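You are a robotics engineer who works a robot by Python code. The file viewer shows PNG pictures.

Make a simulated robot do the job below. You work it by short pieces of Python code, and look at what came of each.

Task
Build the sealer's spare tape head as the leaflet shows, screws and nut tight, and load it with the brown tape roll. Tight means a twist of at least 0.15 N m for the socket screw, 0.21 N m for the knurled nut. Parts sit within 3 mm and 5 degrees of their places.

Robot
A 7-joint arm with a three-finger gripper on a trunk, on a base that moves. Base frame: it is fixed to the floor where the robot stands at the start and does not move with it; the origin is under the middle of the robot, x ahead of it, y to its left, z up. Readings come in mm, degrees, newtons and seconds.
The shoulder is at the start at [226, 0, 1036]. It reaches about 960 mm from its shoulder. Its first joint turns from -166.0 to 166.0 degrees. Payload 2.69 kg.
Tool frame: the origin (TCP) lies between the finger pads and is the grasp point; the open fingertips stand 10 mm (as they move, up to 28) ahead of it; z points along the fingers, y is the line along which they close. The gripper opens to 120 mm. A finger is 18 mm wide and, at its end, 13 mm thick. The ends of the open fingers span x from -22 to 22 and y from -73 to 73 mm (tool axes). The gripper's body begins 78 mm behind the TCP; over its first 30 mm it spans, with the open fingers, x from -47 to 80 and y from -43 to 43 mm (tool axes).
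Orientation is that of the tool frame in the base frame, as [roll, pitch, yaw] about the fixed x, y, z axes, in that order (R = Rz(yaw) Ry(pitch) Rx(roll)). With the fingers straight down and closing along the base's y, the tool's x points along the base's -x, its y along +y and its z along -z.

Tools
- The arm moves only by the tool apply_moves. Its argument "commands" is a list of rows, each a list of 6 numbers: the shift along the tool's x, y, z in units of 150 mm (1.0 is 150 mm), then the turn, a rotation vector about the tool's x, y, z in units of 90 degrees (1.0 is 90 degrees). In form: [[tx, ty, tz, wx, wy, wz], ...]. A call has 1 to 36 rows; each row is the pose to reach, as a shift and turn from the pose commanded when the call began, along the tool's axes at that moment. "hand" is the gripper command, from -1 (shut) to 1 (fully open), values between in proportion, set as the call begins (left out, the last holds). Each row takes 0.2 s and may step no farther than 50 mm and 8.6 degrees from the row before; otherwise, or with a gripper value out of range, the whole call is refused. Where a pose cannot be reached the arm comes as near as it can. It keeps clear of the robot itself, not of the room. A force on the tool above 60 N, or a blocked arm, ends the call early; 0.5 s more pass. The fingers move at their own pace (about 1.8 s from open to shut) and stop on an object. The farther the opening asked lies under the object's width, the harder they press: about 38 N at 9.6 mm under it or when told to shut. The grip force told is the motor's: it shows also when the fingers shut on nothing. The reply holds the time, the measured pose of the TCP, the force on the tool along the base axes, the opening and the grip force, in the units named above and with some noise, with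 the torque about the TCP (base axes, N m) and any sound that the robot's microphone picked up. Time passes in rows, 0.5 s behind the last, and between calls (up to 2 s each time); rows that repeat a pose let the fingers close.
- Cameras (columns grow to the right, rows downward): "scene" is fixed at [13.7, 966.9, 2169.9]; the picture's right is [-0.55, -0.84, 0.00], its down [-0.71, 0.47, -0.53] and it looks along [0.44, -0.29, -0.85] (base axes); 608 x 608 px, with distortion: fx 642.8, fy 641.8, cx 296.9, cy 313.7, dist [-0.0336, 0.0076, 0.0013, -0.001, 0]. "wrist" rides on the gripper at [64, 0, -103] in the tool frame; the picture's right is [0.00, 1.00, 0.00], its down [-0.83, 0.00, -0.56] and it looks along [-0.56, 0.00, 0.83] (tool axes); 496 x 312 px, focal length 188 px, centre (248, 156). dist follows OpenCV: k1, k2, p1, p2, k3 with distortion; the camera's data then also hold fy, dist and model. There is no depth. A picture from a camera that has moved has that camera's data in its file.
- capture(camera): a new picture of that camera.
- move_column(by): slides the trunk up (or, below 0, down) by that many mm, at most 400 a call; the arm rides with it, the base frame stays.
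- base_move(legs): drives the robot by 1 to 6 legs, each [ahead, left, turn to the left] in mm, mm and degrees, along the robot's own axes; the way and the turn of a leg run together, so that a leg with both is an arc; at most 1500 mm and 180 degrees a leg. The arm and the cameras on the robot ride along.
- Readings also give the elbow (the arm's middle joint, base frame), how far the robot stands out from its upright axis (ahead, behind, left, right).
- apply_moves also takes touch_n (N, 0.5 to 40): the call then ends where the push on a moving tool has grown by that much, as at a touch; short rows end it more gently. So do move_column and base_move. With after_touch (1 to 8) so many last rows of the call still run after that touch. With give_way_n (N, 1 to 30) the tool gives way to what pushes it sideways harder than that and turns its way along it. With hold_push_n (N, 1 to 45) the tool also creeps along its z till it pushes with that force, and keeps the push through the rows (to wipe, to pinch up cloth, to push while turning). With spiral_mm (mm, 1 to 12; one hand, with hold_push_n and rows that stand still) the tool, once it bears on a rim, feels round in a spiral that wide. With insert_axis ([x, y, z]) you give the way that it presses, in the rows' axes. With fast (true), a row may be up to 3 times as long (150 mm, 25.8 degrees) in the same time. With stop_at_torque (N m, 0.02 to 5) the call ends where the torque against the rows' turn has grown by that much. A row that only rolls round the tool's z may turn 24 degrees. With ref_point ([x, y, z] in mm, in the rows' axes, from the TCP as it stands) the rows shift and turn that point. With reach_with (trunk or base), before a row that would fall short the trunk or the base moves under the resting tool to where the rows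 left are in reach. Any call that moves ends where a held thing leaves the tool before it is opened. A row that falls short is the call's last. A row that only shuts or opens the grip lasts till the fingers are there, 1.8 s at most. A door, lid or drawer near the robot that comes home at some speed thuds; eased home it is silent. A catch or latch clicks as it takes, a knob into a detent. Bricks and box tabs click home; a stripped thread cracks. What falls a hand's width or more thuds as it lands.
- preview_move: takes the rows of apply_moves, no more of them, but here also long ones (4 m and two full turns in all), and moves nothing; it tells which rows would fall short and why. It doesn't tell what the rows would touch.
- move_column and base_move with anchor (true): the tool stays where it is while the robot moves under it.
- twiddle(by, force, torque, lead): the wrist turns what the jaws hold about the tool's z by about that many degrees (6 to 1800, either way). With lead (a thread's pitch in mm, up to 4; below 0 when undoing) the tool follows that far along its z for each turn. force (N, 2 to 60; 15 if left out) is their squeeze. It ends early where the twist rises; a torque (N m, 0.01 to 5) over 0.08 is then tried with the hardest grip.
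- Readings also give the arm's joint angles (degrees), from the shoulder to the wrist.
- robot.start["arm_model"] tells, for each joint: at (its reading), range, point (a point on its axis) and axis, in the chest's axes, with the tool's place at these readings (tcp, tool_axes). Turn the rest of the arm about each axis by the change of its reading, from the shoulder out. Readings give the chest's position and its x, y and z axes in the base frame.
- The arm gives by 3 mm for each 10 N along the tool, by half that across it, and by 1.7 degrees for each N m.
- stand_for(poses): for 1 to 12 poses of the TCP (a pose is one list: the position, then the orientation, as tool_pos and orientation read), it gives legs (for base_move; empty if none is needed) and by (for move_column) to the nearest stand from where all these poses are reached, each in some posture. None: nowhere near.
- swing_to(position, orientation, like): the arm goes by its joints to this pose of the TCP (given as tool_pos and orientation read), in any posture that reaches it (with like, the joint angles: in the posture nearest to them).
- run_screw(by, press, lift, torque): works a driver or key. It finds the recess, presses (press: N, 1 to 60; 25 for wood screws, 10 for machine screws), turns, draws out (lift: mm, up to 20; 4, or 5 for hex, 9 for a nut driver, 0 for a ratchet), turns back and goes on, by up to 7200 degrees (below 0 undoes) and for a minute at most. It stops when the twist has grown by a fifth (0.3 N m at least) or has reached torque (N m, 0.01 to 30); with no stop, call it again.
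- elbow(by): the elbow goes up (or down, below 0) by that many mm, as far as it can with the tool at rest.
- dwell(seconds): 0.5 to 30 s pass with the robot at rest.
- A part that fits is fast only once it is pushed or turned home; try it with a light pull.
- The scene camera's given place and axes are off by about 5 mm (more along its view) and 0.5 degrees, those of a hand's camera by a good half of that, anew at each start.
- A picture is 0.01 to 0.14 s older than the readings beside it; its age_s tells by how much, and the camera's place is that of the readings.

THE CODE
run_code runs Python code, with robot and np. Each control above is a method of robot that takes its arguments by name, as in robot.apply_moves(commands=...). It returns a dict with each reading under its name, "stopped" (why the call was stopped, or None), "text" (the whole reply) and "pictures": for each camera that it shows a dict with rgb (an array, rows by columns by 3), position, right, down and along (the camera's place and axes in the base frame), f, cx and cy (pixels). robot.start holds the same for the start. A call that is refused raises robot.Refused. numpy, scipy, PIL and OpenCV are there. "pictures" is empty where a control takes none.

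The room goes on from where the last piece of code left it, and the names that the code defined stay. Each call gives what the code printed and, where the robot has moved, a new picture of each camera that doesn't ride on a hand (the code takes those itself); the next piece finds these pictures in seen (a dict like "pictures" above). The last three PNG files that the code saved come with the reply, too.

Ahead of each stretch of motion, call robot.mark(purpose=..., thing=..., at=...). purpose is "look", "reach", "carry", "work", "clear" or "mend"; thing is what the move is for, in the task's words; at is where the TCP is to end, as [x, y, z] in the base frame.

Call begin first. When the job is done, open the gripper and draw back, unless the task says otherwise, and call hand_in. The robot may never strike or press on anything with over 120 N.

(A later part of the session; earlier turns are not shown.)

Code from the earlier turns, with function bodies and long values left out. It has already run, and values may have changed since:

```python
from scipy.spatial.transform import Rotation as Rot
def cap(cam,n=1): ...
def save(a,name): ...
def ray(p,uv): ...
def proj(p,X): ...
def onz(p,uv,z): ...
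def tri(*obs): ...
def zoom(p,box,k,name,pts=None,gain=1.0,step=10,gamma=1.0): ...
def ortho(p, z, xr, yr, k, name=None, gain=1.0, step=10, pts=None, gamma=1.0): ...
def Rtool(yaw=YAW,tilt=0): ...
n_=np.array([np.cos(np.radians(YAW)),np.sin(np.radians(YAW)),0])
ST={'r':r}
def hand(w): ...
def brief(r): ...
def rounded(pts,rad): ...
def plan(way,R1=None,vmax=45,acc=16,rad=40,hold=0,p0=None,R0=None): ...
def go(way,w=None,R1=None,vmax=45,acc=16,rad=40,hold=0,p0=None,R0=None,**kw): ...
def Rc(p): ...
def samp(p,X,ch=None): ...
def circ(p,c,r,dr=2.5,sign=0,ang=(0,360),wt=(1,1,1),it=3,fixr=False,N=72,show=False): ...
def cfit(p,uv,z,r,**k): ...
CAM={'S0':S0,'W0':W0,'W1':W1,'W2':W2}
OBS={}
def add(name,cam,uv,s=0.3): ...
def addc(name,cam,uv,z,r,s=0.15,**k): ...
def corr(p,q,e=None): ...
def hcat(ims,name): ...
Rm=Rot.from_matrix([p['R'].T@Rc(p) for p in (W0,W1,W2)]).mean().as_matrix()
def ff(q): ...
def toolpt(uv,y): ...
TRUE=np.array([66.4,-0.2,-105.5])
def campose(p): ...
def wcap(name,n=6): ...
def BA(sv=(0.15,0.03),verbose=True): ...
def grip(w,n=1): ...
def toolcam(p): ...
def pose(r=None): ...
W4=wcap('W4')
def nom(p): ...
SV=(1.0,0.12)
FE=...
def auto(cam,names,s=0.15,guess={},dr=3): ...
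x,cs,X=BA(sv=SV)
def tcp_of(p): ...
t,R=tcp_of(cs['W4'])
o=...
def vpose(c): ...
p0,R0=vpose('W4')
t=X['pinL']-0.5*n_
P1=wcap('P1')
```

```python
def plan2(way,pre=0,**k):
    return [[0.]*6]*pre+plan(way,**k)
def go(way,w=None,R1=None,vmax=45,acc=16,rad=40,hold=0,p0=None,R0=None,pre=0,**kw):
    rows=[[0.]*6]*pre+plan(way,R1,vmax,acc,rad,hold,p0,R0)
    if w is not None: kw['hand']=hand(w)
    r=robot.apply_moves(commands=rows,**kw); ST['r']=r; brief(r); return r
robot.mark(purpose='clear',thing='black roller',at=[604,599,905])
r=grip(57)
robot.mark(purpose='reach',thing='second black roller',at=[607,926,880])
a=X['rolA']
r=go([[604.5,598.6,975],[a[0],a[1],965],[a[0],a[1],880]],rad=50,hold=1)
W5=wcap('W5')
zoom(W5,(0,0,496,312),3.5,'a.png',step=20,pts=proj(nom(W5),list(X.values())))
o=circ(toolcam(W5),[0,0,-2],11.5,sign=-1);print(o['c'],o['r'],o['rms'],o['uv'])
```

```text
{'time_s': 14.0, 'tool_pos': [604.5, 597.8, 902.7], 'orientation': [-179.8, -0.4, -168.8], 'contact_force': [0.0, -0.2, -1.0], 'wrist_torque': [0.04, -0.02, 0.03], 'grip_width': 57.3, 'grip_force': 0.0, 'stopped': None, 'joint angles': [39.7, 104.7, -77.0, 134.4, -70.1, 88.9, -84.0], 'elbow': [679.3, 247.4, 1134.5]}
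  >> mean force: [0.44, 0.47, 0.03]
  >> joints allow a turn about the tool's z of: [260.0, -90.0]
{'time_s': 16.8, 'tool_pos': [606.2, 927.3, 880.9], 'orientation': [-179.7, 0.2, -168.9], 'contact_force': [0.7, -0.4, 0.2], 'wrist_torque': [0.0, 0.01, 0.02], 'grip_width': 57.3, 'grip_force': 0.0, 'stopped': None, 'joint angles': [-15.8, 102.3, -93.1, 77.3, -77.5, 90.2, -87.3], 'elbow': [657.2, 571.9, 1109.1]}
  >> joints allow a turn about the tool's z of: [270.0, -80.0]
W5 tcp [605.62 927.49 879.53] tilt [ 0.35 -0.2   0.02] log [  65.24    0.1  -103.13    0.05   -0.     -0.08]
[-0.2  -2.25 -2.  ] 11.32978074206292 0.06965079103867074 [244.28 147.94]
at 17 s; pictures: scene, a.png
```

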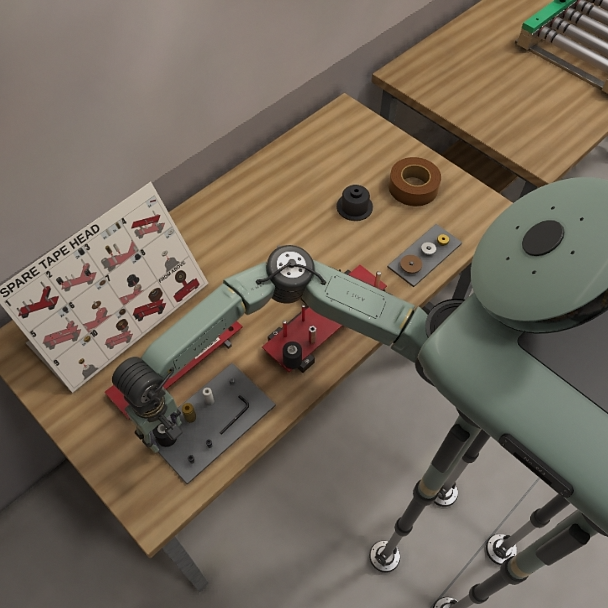

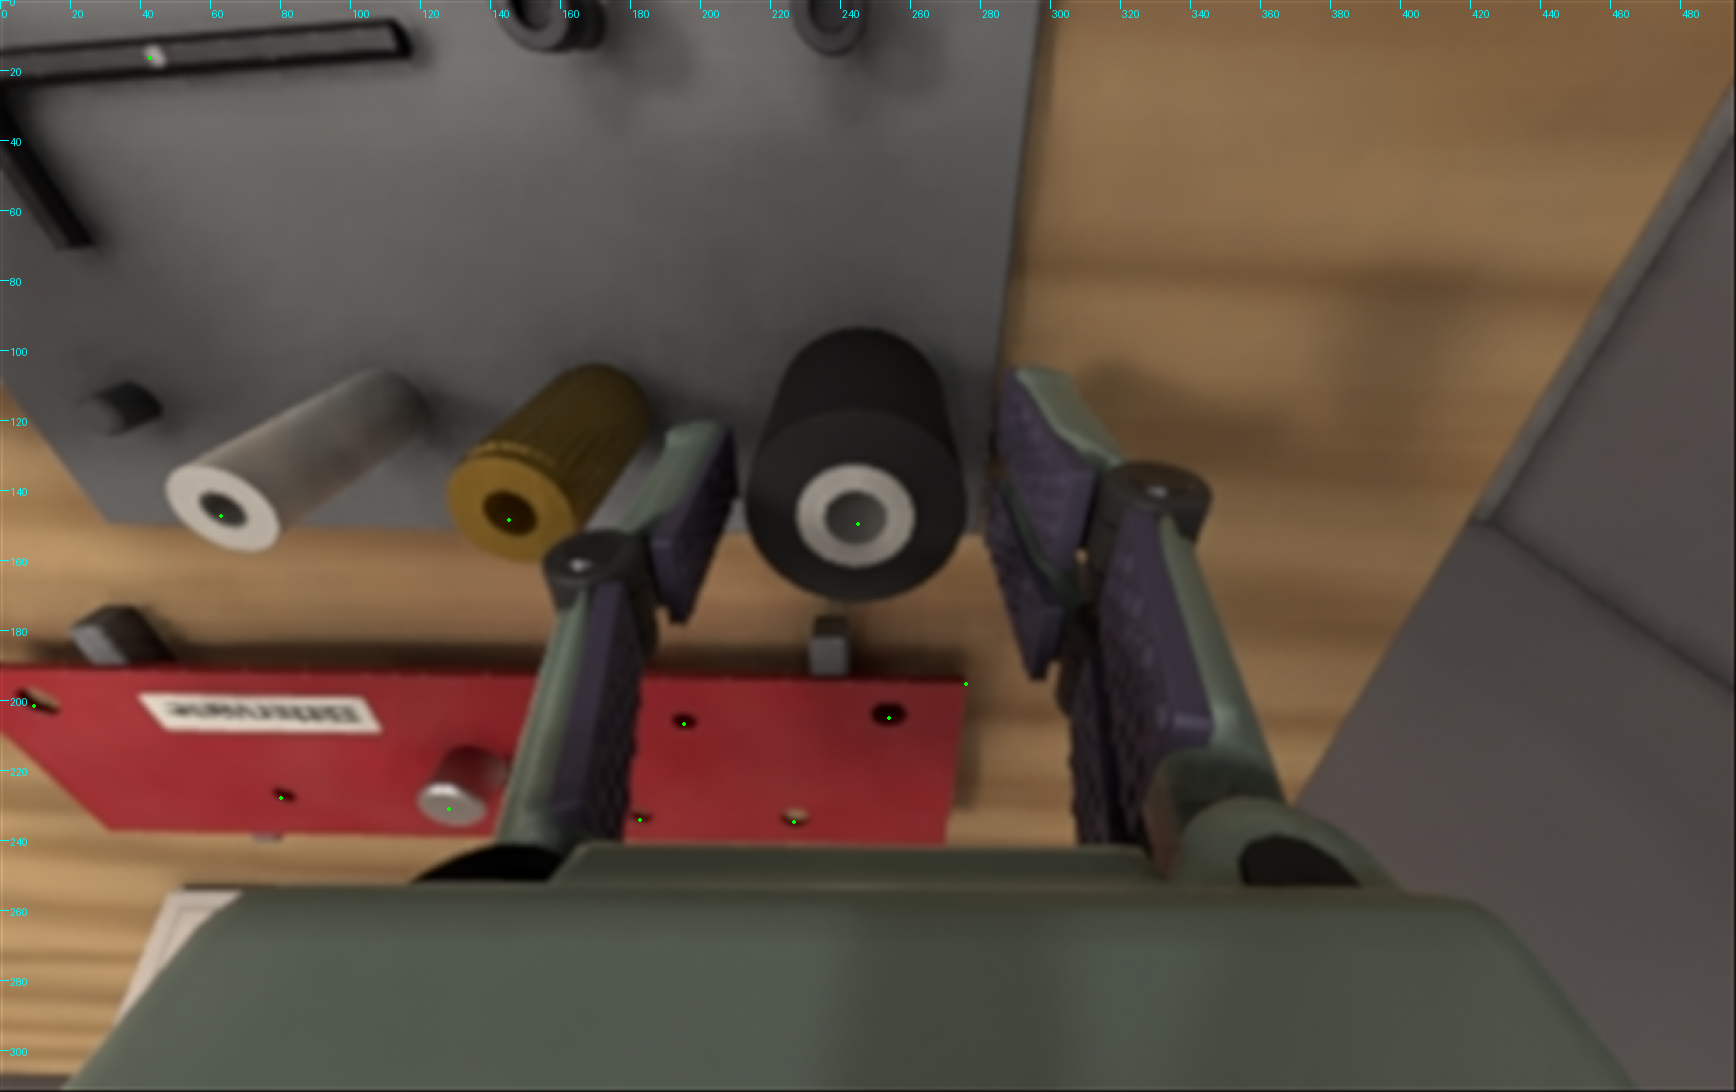

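```python
def gripshift(w,dn=0,dl=0,dz=0,n=3):
    row=[-dn/150,dl/150,-dz/150,0,0,0]
    r=robot.apply_moves(commands=[row]*n,hand=hand(w)); ST['r']=r; brief(r); return r
auto('W5',['rolA','white','brass','hL','hsL','hsR'])
add('knob','W5',(129.2,229.8),.5);add('k2','W5',(276,194.3),.6);add('keydot','W5',(44,16),.7)
r=gripshift(33,dn=0.2,dl=-2.3)
G=wcap('G');del CAM['G']
o=circ(toolcam(G),[0,0,-2],11.5,sign=-1);print(o['c'],o['r'],o['rms'],o['uv'])
assert 41<r['grip_width']<45
x,cs,X=BA(sv=SV,verbose=['pinR','white','brass'])
p0,R0=pose()
t=X['pinR']-0.5*n_; t[2]=972
robot.mark(purpose='carry',thing='second black roller',at=[660,314,901])
r=go([[p0[0],p0[1],990],t+[0,0,6],t],rad=70,hold=1)
W6=wcap('W6')
zoom(W6,(0,0,496,312),3.5,'a.png',step=20,pts=proj(nom(W6),list(X.values())))
o=circ(toolcam(W6),[0,0,-2],11.5,sign=-1);print(o['c'],o['r'],o['rms'],o['uv'])
```

```text
rolA W5 [244.28 147.94] [-1.19 -0.85  0.  ] r 11.30 rms 0.07 n 72
white W5 [ 63.7  145.61] [-1.58  0.82  0.  ] r 3.82 rms 0.09 n 72
brass W5 [145.66 146.68] [-1.48  0.25  0.  ] r 4.91 rms 0.02 n 72
hL W5 [253.88 203.99] [-1.69 -0.68  0.  ] r 5.54 rms 0.09 n 72
hsL W5 [195.44 205.92] [-1.79 -0.11  0.  ] r 3.56 rms 0.11 n 72
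hsR W5 [ 81.11 226.9 ] [-3.03  1.7   0.  ] r 3.48 rms 0.13 n 72
{'time_s': 17.4, 'tool_pos': [606.4, 923.1, 881.1], 'orientation': [-179.7, 0.2, -168.8], 'contact_force': [-0.2, -0.9, 0.9], 'wrist_torque': [-0.04, 0.0, 0.02], 'grip_width': 43.3, 'grip_force': 18.8, 'stopped': None, 'joint angles': [-15.3, 102.3, -93.0, 78.0, -77.5, 90.1, -87.1], 'elbow': [658.0, 567.2, 1110.9]}
  >> mean force: [-0.2, -0.59, 0.08]
  >> joints allow a turn about the tool's z of: [270.0, -80.0]
G tcp [607.03 924.89 880.69] tilt [ 0.24 -0.16  0.09] log [  63.67    1.43 -104.13   -0.06    0.04    0.09]
[ 1.26 -0.36 -2.  ] 11.557435452878538 0.06923965147955242 [247.08 149.81]
cost 12.765070749237562 scene [-1.16 -2.1   6.06  0.03 -0.21  0.02] wrist [ 0.02 -0.88 -1.79 -0.13 -0.07 -0.34]
pinR [660.56 313.34 910.54] {'S0': [0.0, -0.0], 'W1': [0.0, 0.0]}
white [630.6  804.72 877.29] {'S0': [0.0, 0.0], 'W1': [-0.1, 0.1], 'W4': [0.0, -0.0], 'W5': [0.0, 0.0]}
brass [619.72 859.71 877.27] {'S0': [-0.0, 0.0], 'W2': [0.0, -0.0], 'W3': [0.0, 0.0], 'W4': [-0.1, -0.0], 'W5': [-0.0, 0.0]}
{'time_s': 21.6, 'tool_pos': [663.2, 312.6, 969.3], 'orientation': [180.0, -0.1, -168.8], 'contact_force': [-0.3, -0.6, -1.0], 'wrist_torque': [0.01, 0.0, 0.01], 'grip_width': 43.3, 'grip_force': 34.4, 'stopped': None, 'joint angles': [92.9, 102.0, -63.7, 132.5, -63.0, 100.4, -135.3], 'elbow': [441.1, 43.9, 1126.0]}
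  >> joints allow a turn about the tool's z of: [50.0, -40.0]
W6 tcp [663.41 313.61 968.41] tilt [-0.04 -0.01 -0.06] log [  64.49    0.6  -103.49   -0.04   -0.11   -0.06]
[ 1.19 -0.41 -2.  ] 11.537236949798746 0.062018624655168705 [247.15 149.81]
at 22 s; pictures: scene, a.png
```

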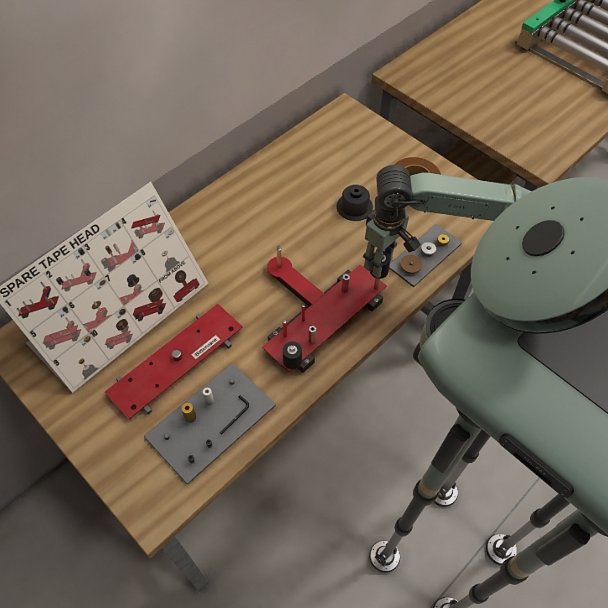

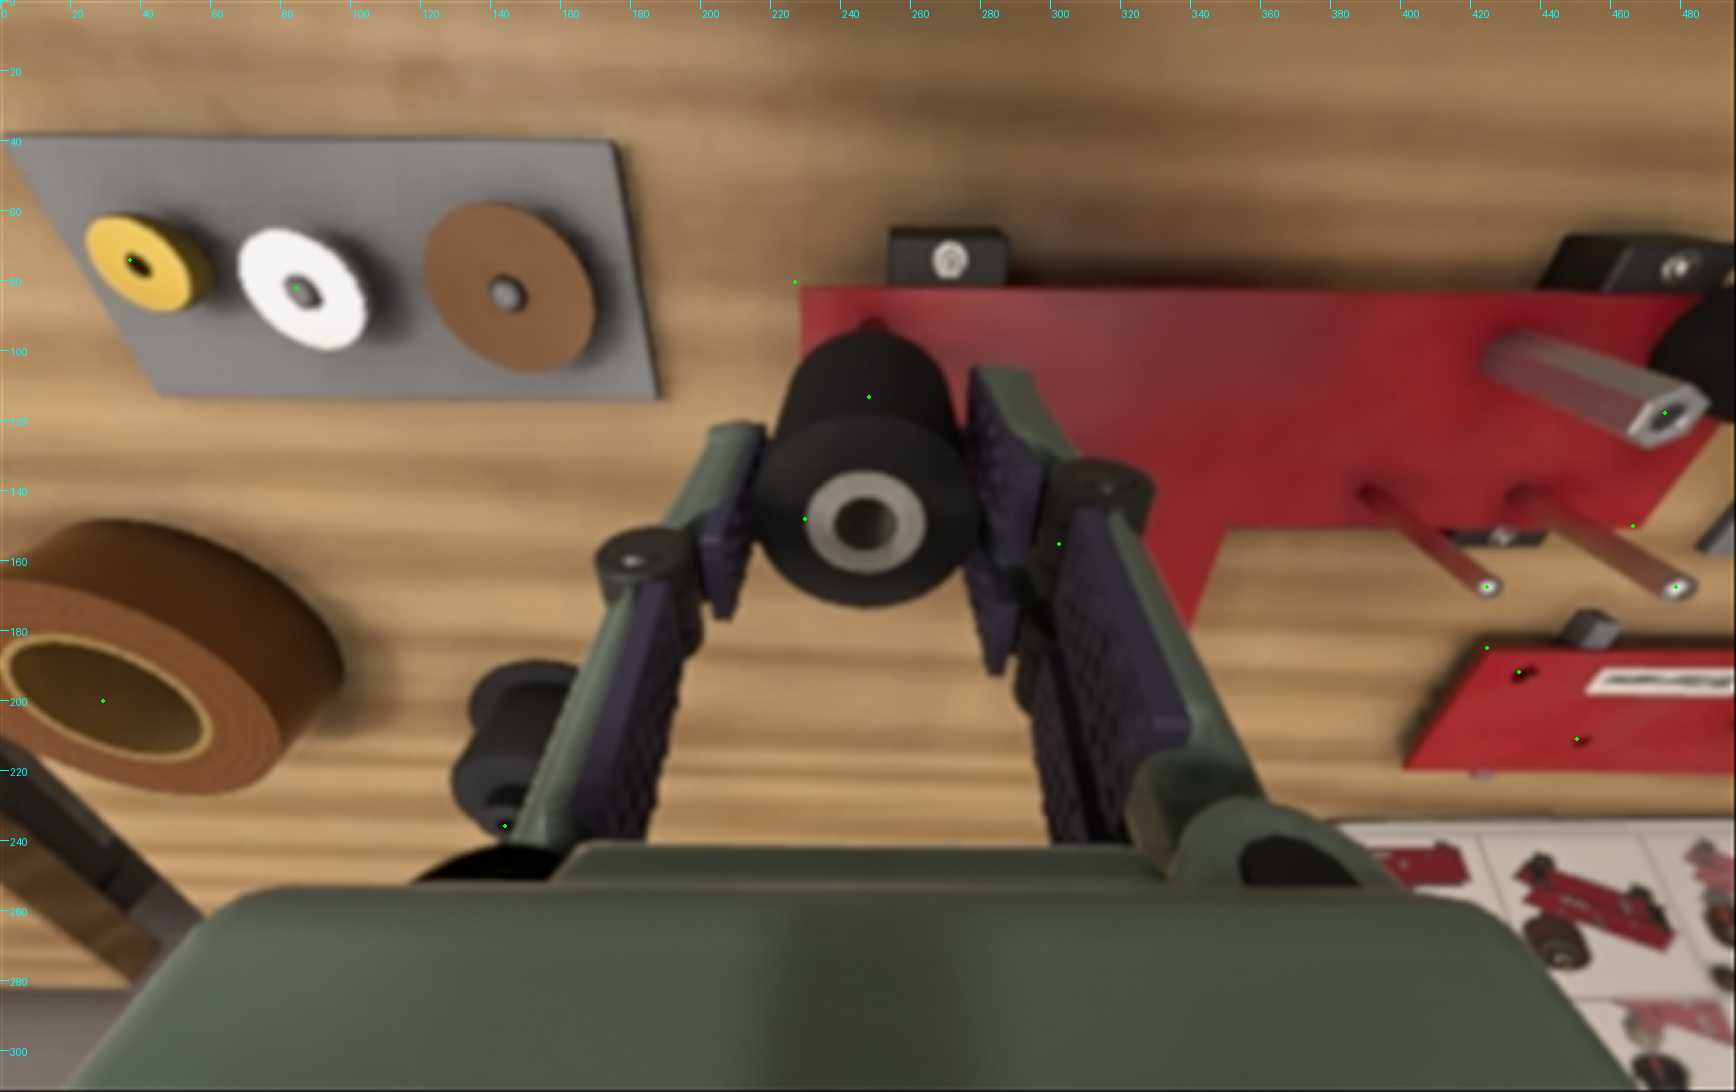

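```python
FE['ww']=dict(r=19.2,sign=-1);FE['tape']=dict(r=36.5,sign=1)
auto('W6',['nut','stL','hR','hsR']);auto('W6',['ww','tape'],s=0.3,dr=4,guess={'ww':(86.5,83)})
a=zoom(W6,(210,60,300,130),9,None,gain=1.3,gamma=0.8,pts=proj(nom(W6),list(X.values())));b=zoom(W6,(380,85,496,200),9,None,gain=1.3,gamma=0.8,pts=proj(nom(W6),list(X.values())))
hcat([a,b],'a.png')
```

```text
nut W6 [39.5  75.85] [1.27 2.03 0.  ] r 3.35 rms 0.11 n 72
stL W6 [476.25 119.  ] [0.62 1.39 0.  ] r 3.83 rms 0.19 n 72
hR W6 [435.52 192.64] [0.76 3.92 0.  ] r 5.59 rms 0.22 n 72
hsR W6 [451.94 211.83] [1.35 4.2  0.  ] r 3.79 rms 0.14 n 72
ww W6 [86.54 83.26] [0.83 1.52 0.  ] r 19.57 rms 0.13 n 72
tape W6 [ 31.2  200.51] [-0.12  2.81  0.  ] r 36.65 rms 0.37 n 72
at 22 s; pictures: a.png
```

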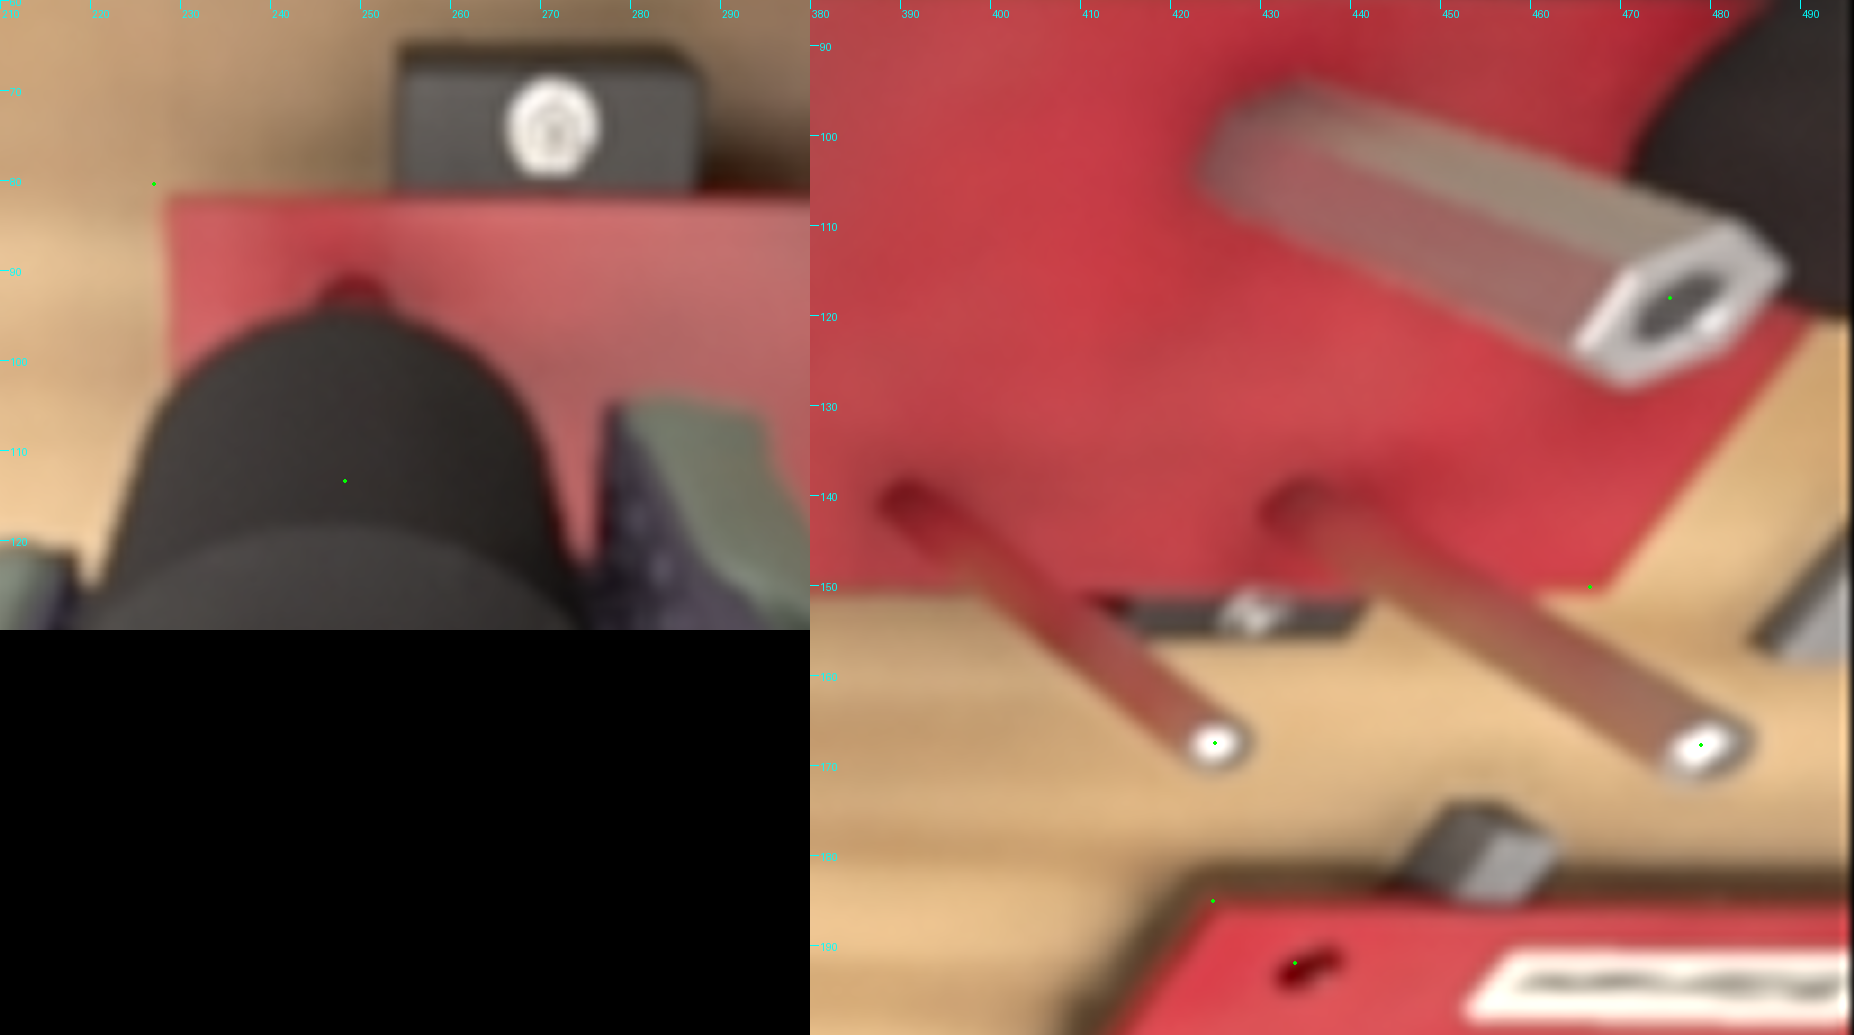

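```python
add('c3','W6',(228.2,81.8),.4);add('c1','W6',(468.5,150.8),.6);add('pinW','W6',(425.3,167.7),.4);add('pinBr','W6',(479.8,167.8),.5);add('k3','W6',(424.5,185.8),.8);add('hub','W6',(145.5,236.3),.7)
OBS['hR']['W6']=(np.array([435.3,192.6]),0.5)
x,cs,X=BA(sv=SV,verbose=['pinR','pinL','c3','nut','ww','tape','hub','stL','stR','pinW','pinBr','hR'])
t,R=vpose('W6');print(t,Rot.from_matrix(Rtool().T@R).as_rotvec(degrees=True))
b=t+R@np.array([-0.6,-0.4,56]);print(b,X['pinR']-b)
for c,nm in(('W6','pinR'),('W4','pinL')):
    f=X[nm].copy();f[2]=844.6
    o=circ(cs[c],f,5.2,dr=2.5,ang=(150,232),sign=1,wt=(1,1,1),fixr=True);print(c,o['c']-f,o['rms'])
```

```text
cost 17.074458595005336 scene [-1.39 -1.73  6.93  0.05 -0.21  0.01] wrist [ 0.02 -0.87 -1.79 -0.14 -0.08 -0.34]
pinR [660.88 313.51 910.31] {'S0': [0.0, -0.0], 'W1': [0.0, 0.0]}
pinL [604.66 598.23 908.37] {'S0': [-0.0, 0.3], 'W1': [-0.0, -0.0], 'W2': [-0.0, 0.1]}
c3 [651.78 286.79 845.25] {'S0': [-0.0, -0.1], 'W1': [0.1, 0.0], 'W6': [-0.0, -0.1]}
nut [691.03  69.61 841.74] {'S0': [0.1, 0.0], 'W0': [0.0, 0.0], 'W1': [0.0, 0.1], 'W6': [-0.0, -0.1]}
ww [689.48 120.4  840.2 ] {'S0': [0.0, -0.0], 'W0': [-0.1, 0.1], 'W1': [-0.0, -0.2], 'W6': [0.1, 0.1]}
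tape [891.57   4.74 866.45] {'S0': [0.0, 0.0], 'W0': [-0.0, -0.0], 'W6': [0.0, 0.1]}
hub [923.68 186.07 883.79] {'S0': [-0.0, 0.1], 'W0': [-0.0, 0.1], 'W6': [-0.2, -0.1]}
stL [623.39 530.32 902.05] {'S0': [-0.0, -0.0], 'W1': [-0.0, -0.0], 'W4': [0.0, 0.0], 'W6': [0.0, -0.0]}
stR [698.65 382.14 902.53] {'S0': [-0.0, -0.1], 'W1': [-0.0, -0.0], 'W0': [0.0, -0.1], 'W4': [0.0, -0.0]}
pinW [682.12 516.14 909.02] {'S0': [0.1, 0.2], 'W1': [-0.2, -0.2], 'W4': [0.1, -0.1], 'W6': [0.0, 0.4]}
pinBr [670.35 575.17 908.65] {'S0': [-0.1, 0.1], 'W1': [-0.0, -0.1], 'W2': [0.1, -0.3], 'W4': [-0.2, 0.0], 'W6': [0.0, 0.6]}
hR [764.5  670.53 833.73] {'W4': [0.0, -0.0], 'S0': [0.0, -0.0], 'W6': [-0.1, 0.0]}
[662.78 313.04 968.47] [0.07 0.07 0.02]
[663.39 312.68 912.47] [-2.51  0.82 -2.15]
W6 [0.76 0.67 0.  ] 0.002539568508744055
W4 [0.4  0.01 0.  ] 0.008268489637419218
at 22 s; pictures: none, as the robot has not moved
```

```python
def down(dxy,dz,step=5,touch=7,lead=1,dz0=0,R0=None,R1=None,**kw):
    # shift sideways first, then straight down
    if R0 is None: R0=pose()[1]
    rv=np.zeros(3) if R1 is None else Rot.from_matrix(R0.T@R1).as_rotvec(degrees=True)/90
    n=int(np.ceil((dz-dz0)/step)); zs=[dz0]*lead+list(np.linspace(dz0,dz,n+1)[1:])
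    rows=[[float(v) for v in np.r_[R0.T@np.array([dxy[0],dxy[1],-z])/150,rv]] for z in zs]
    r=robot.apply_moves(commands=rows,touch_n=touch,**kw); ST['r']=r; brief(r); return r
r=down((-2.2,1.2),73,R0=Rtool())
P1=wcap('P1');del CAM['P1']
zoom(P1,(100,40,400,240),5,'a.png',gain=1.2,gamma=0.8)
```

```text
{'time_s': 25.5, 'tool_pos': [662.3, 314.8, 902.7], 'orientation': [180.0, 0.0, -168.8], 'contact_force': [0.1, -0.2, 1.5], 'wrist_torque': [-0.03, -0.06, 0.02], 'grip_width': 43.3, 'grip_force': 34.7, 'stopped': "stopped in row 16: the force on the tool changed by as much as was asked; the commanded pose now lies on the row's line, as far along as the tool got", 'joint angles': [93.5, 97.1, -72.8, 137.8, -72.5, 96.1, -133.8], 'elbow': [441.0, 33.8, 1089.4]}
  >> joints allow a turn about the tool's z of: [100.0, -40.0]
  >> stopped in row 16: the force on the tool changed by as much as was asked; the commanded pose now lies on the row's line, as far along as the tool got
P1 tcp [660.42 314.94 900.85] tilt [-0.04 -0.05  0.09] log [  66.6     0.34 -102.6    -0.04   -0.05    0.09]
at 26 s; pictures: scene, a.png
```

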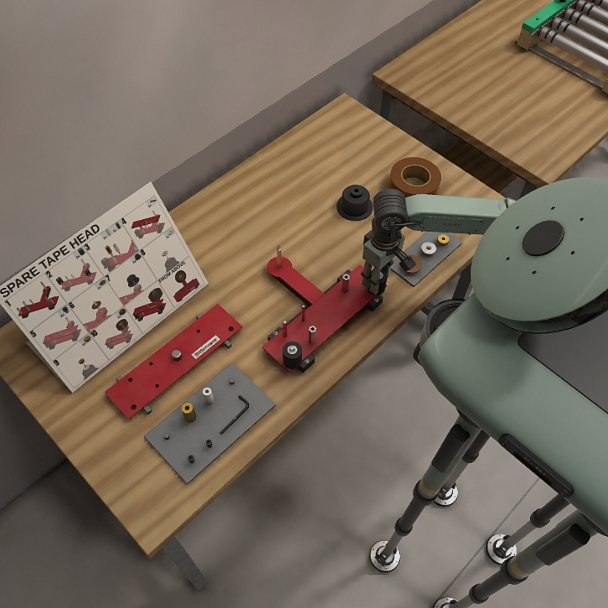

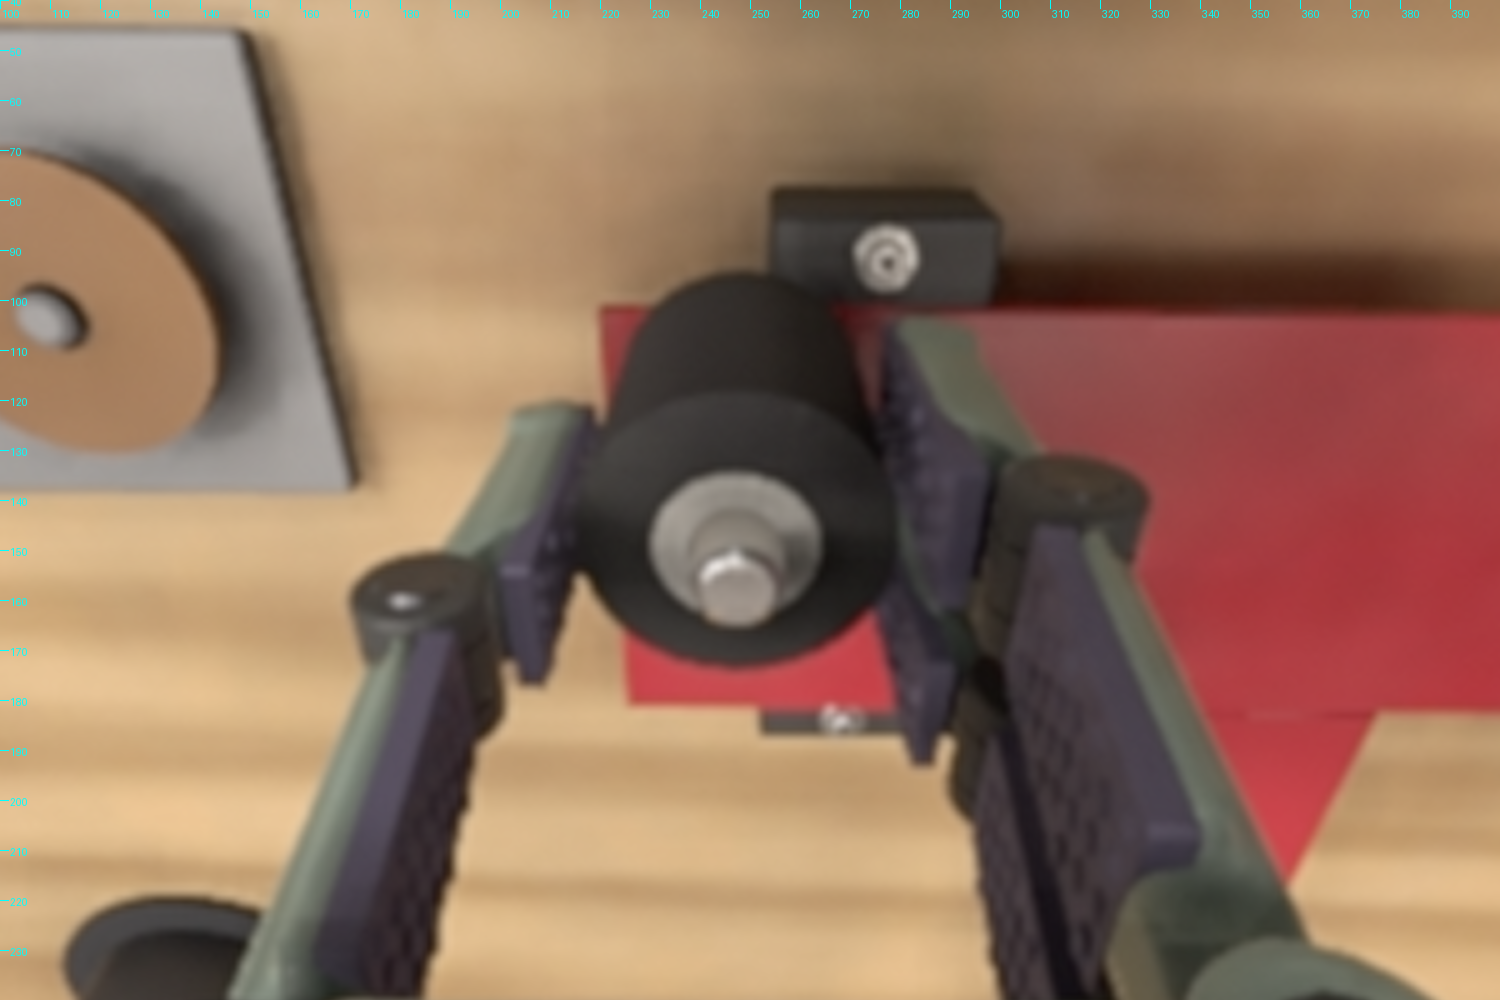

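```python
robot.mark(purpose='clear',thing='second black roller',at=[661,314,905])
r=grip(54)
a=X['white']
robot.mark(purpose='reach',thing='white roller',at=[631,805,880])
p0,R0=pose()
r=go([[p0[0],p0[1],975],[a[0],a[1],965],[a[0],a[1],922]],rad=50,hold=1,R0=Rtool())
W7=wcap('W7')
zoom(W7,(0,0,496,312),3.5,'a.png',step=20,pts=proj(nom(W7),list(X.values())))
auto('W7',['white','brass','hL'])
```

```text
{'time_s': 26.1, 'tool_pos': [659.5, 314.5, 902.4], 'orientation': [-179.9, 0.0, -168.8], 'contact_force': [1.1, 0.5, -0.2], 'wrist_torque': [-0.01, -0.03, 0.01], 'grip_width': 54.4, 'grip_force': 0.1, 'stopped': None, 'joint angles': [93.5, 97.1, -72.8, 137.9, -72.5, 96.0, -133.7], 'elbow': [439.3, 30.3, 1089.9]}
  >> mean force: [0.55, -0.26, 0.14]
  >> joints allow a turn about the tool's z of: [100.0, -40.0]
{'time_s': 29.6, 'tool_pos': [629.3, 804.3, 924.1], 'orientation': [-179.9, 0.0, -168.9], 'contact_force': [-0.7, 0.4, 0.2], 'wrist_torque': [0.01, 0.02, 0.0], 'grip_width': 54.4, 'grip_force': 0.0, 'stopped': None, 'joint angles': [5.2, 107.9, -86.5, 99.7, -71.8, 90.4, -85.1], 'elbow': [695.2, 448.9, 1148.1]}
  >> joints allow a turn about the tool's z of: [260.0, -90.0]
W7 tcp [628.1  805.6  922.76] tilt [ 0.09  0.03 -0.01] log [  65.57    1.17 -103.2    -0.01    0.03   -0.11]
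white W7 [246.8  124.69] [0.16 0.26 0.  ] r 3.92 rms 0.00 n 72
brass W7 [312.95 123.53] [-1.82  1.17  0.  ] r 3.52 rms 0.28 n 68
hL W7 [343.95 181.85] [-1.38  0.69  0.  ] r 4.63 rms 0.21 n 55
at 30 s; pictures: scene, a.png
```

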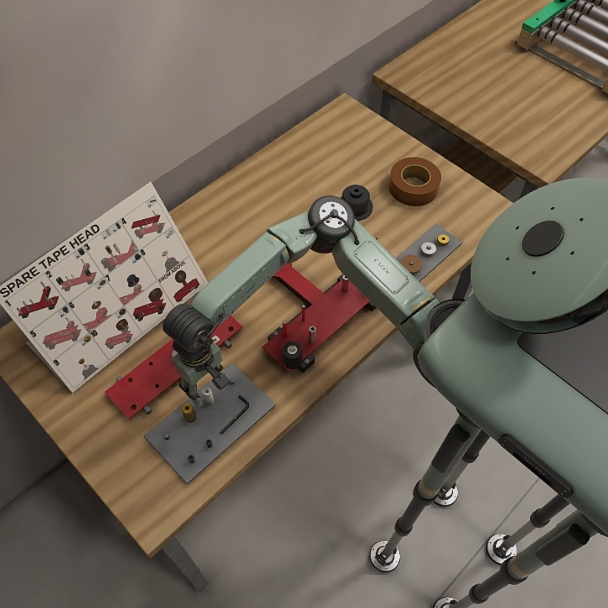

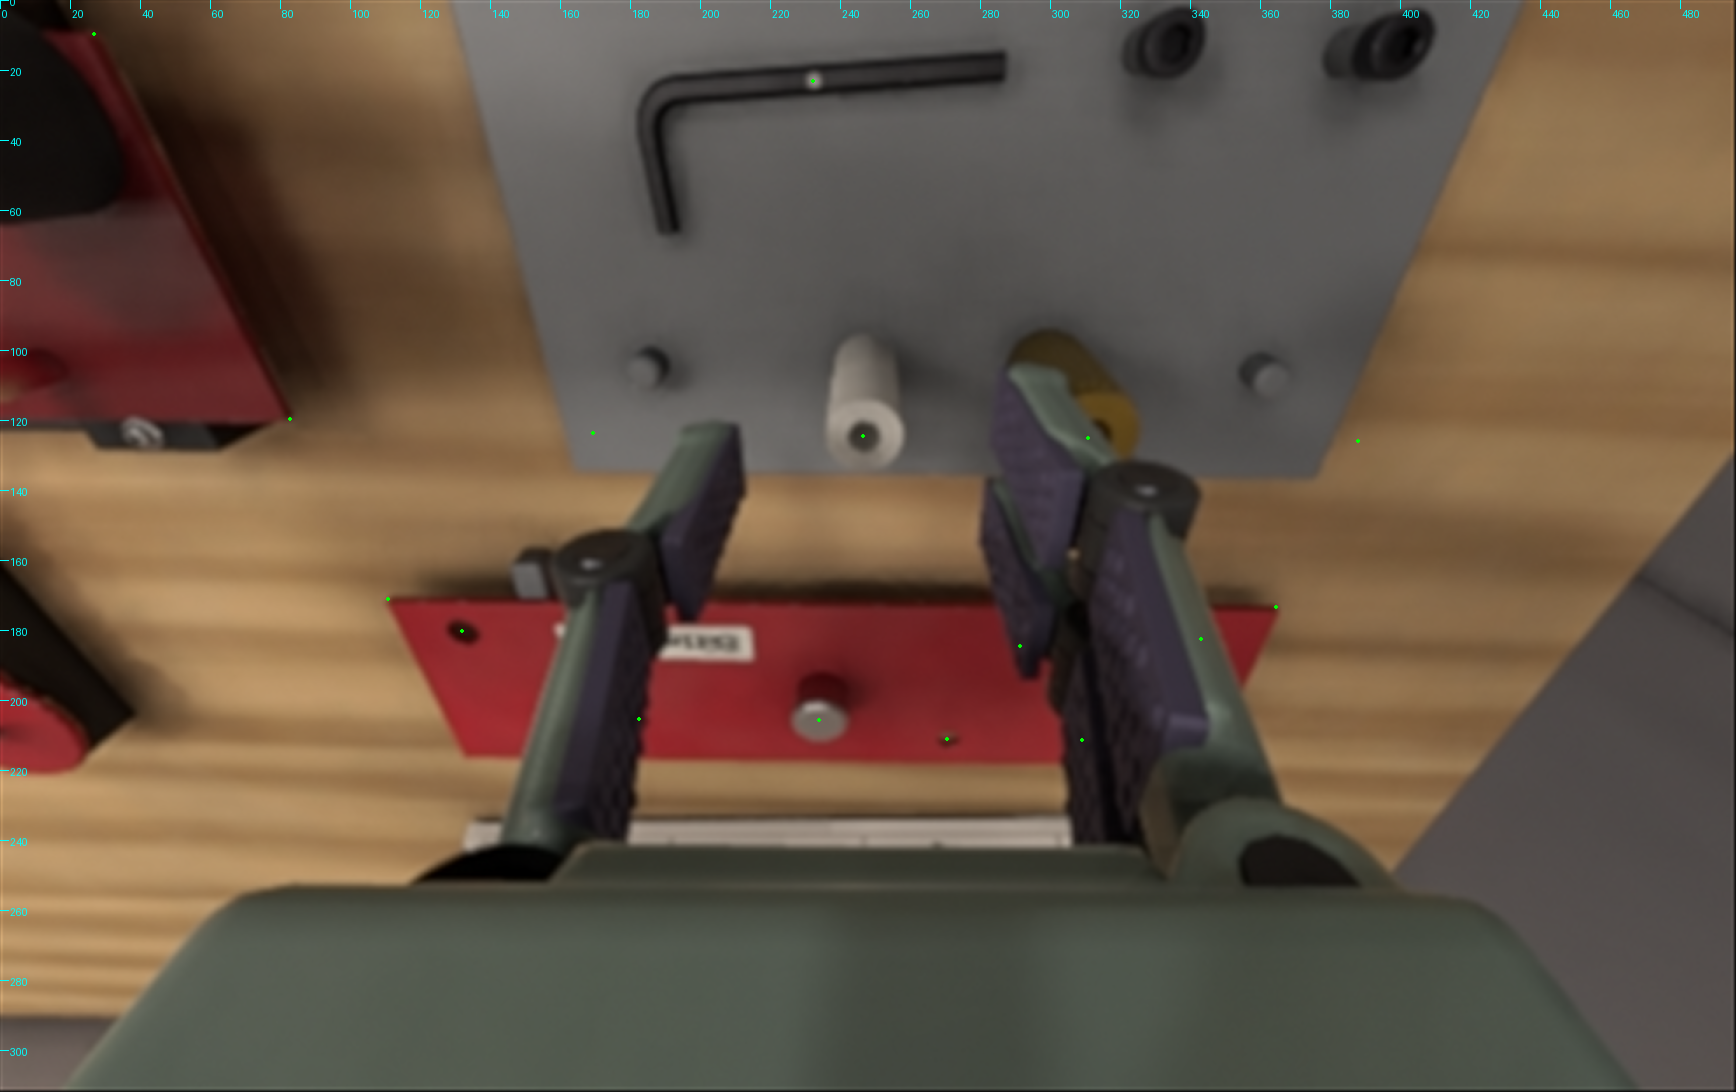

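```python
del OBS['brass']['W7'],OBS['hL']['W7']
auto('W7',['hR']);add('c1','W7',(83.3,120),.5);add('keydot','W7',(232.6,23),.4);add('knob','W7',(234.3,206),.5);add('k2','W7',(365.6,173.7),.7);add('k3','W7',(110.6,171.5),.7)
x,cs,X=BA(sv=SV,verbose=['white','brass','knob'])
p0,R0=vpose('W7');print(p0)
a=X['white']
r=go([[a[0],a[1],905],[a[0],a[1],879]],w=32,p0=p0,R0=Rtool(),acc=8,rad=10,hold=1)
G=wcap('G');del CAM['G']
o=circ(toolcam(G),[0,0,-2],3.9,sign=1);print(o['c'],o['r'],o['rms'],o['uv'])
o2=circ(toolcam(G),[0,0,-2],9.5,sign=-1,ang=(-90,90));print(o2['c'],o2['r'],o2['rms'],o2['uv'])
zoom(G,(170,80,330,200),8,'a.png')
```

```text
hR W7 [132.25 180.54] [0.42 0.19 0.  ] r 5.66 rms 0.09 n 72
cost 17.996705272366913 scene [-1.23 -1.86  6.87  0.04 -0.21  0.02] wrist [ 0.02 -0.87 -1.79 -0.14 -0.08 -0.34]
white [630.59 804.78 877.67] {'S0': [0.1, -0.0], 'W1': [-0.1, 0.1], 'W4': [0.0, -0.0], 'W5': [-0.0, 0.0], 'W7': [0.0, -0.0]}
brass [619.69 859.77 877.67] {'S0': [-0.0, -0.0], 'W2': [0.0, -0.0], 'W3': [0.0, 0.0], 'W4': [-0.1, -0.0], 'W5': [-0.0, 0.0]}
knob [766.92 814.38 850.07] {'S0': [-0.2, 0.1], 'W2': [-0.1, 0.2], 'W3': [0.0, -0.1], 'W5': [-0.1, 0.0], 'W7': [-0.1, -0.1]}
[628.19 805.42 922.33]
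{'time_s': 30.7, 'tool_pos': [631.5, 804.2, 881.2], 'orientation': [-179.9, 0.0, -168.9], 'contact_force': [0.3, -0.6, 0.5], 'wrist_torque': [-0.04, -0.03, 0.02], 'grip_width': 32.5, 'grip_force': 0.1, 'stopped': None, 'joint angles': [5.4, 104.9, -90.1, 101.6, -75.4, 87.1, -84.3], 'elbow': [700.4, 450.6, 1125.3]}
  >> joints allow a turn about the tool's z of: [260.0, -90.0]
G tcp [630.7  804.46 880.37] tilt [ 0.11 -0.06  0.12] log [  65.54    0.25 -103.6     0.01   -0.06    0.02]
[ 0.02  0.54 -2.  ] 4.058026662441451 0.04355689719856976 [248.61 148.34]
[-2.35  0.56 -2.  ] 9.806480381240116 0.23174761072893463 [248.68 145.31]
at 31 s; pictures: scene, a.png
```

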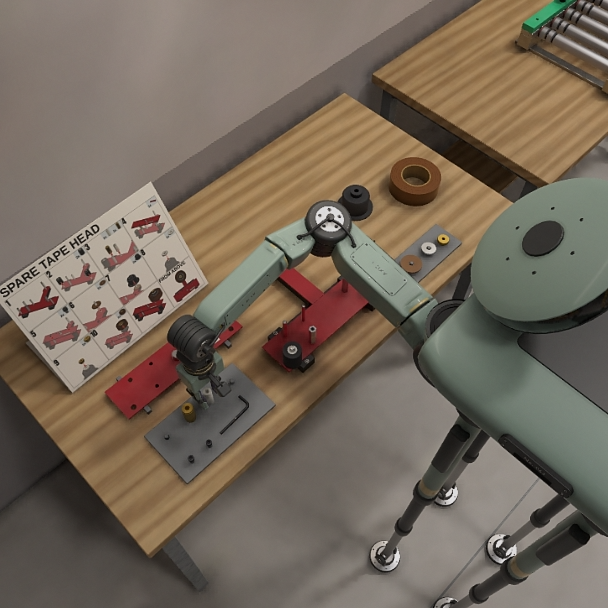

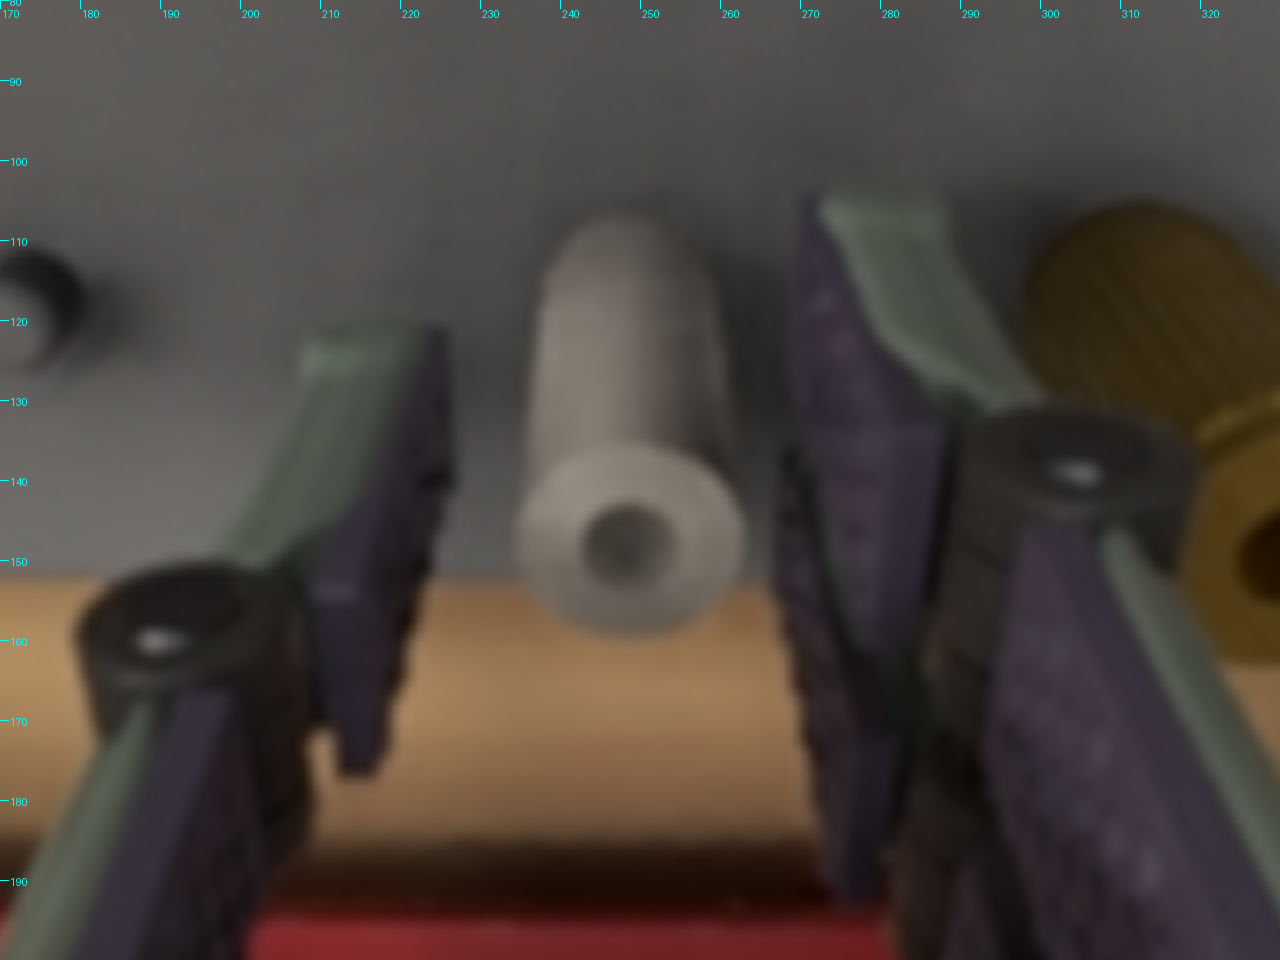

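```python
r=grip(10)
assert 15<r['grip_width']<21
robot.mark(purpose='carry',thing='white roller',at=[682,516,901])
p0,R0=pose()
t=X['pinW'].copy(); t[2]=975
r=go([[p0[0],p0[1],990],t+[0,0,6],t],rad=60,hold=1,R0=Rtool())
W8=wcap('W8')
zoom(W8,(0,0,496,312),3.5,'a.png',step=20,pts=proj(nom(W8),list(X.values())))
zoom(W8,(170,60,330,200),8,'b.png',pts=proj(nom(W8),list(X.values())))
o=circ(toolcam(W8),[0,0,-2],3.9,sign=1);print(o['c'],o['r'],o['rms'],o['uv'])
```

```text
{'time_s': 32.1, 'tool_pos': [631.5, 804.0, 881.3], 'orientation': [-179.9, 0.0, -168.9], 'contact_force': [-0.8, -0.2, 0.5], 'wrist_torque': [-0.02, -0.01, -0.01], 'grip_width': 18.5, 'grip_force': 25.2, 'stopped': None, 'joint angles': [5.4, 104.9, -90.1, 101.6, -75.4, 87.1, -84.3], 'elbow': [703.3, 450.1, 1127.3]}
  >> mean force: [-0.14, -0.28, -0.03]
  >> joints allow a turn about the tool's z of: [260.0, -90.0]
{'time_s': 34.8, 'tool_pos': [684.3, 515.7, 974.1], 'orientation': [179.9, 0.0, -168.9], 'contact_force': [-0.1, 0.4, -0.3], 'wrist_torque': [0.01, 0.02, -0.02], 'grip_width': 18.5, 'grip_force': 25.2, 'stopped': None, 'joint angles': [54.8, 104.3, -67.1, 125.5, -64.8, 99.4, -104.4], 'elbow': [634.6, 169.2, 1134.8]}
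  >> joints allow a turn about the tool's z of: [280.0, -70.0]
W8 tcp [682.12 516.5  973.55] tilt [-0.01  0.04 -0.12] log [  66.6     0.92 -104.      0.09    0.04   -0.22]
[ 0.6  -0.12 -2.  ] 4.026937042784138 0.0024736969709899326 [247.61 149.06]
at 35 s; pictures: scene, a.png, b.png
```

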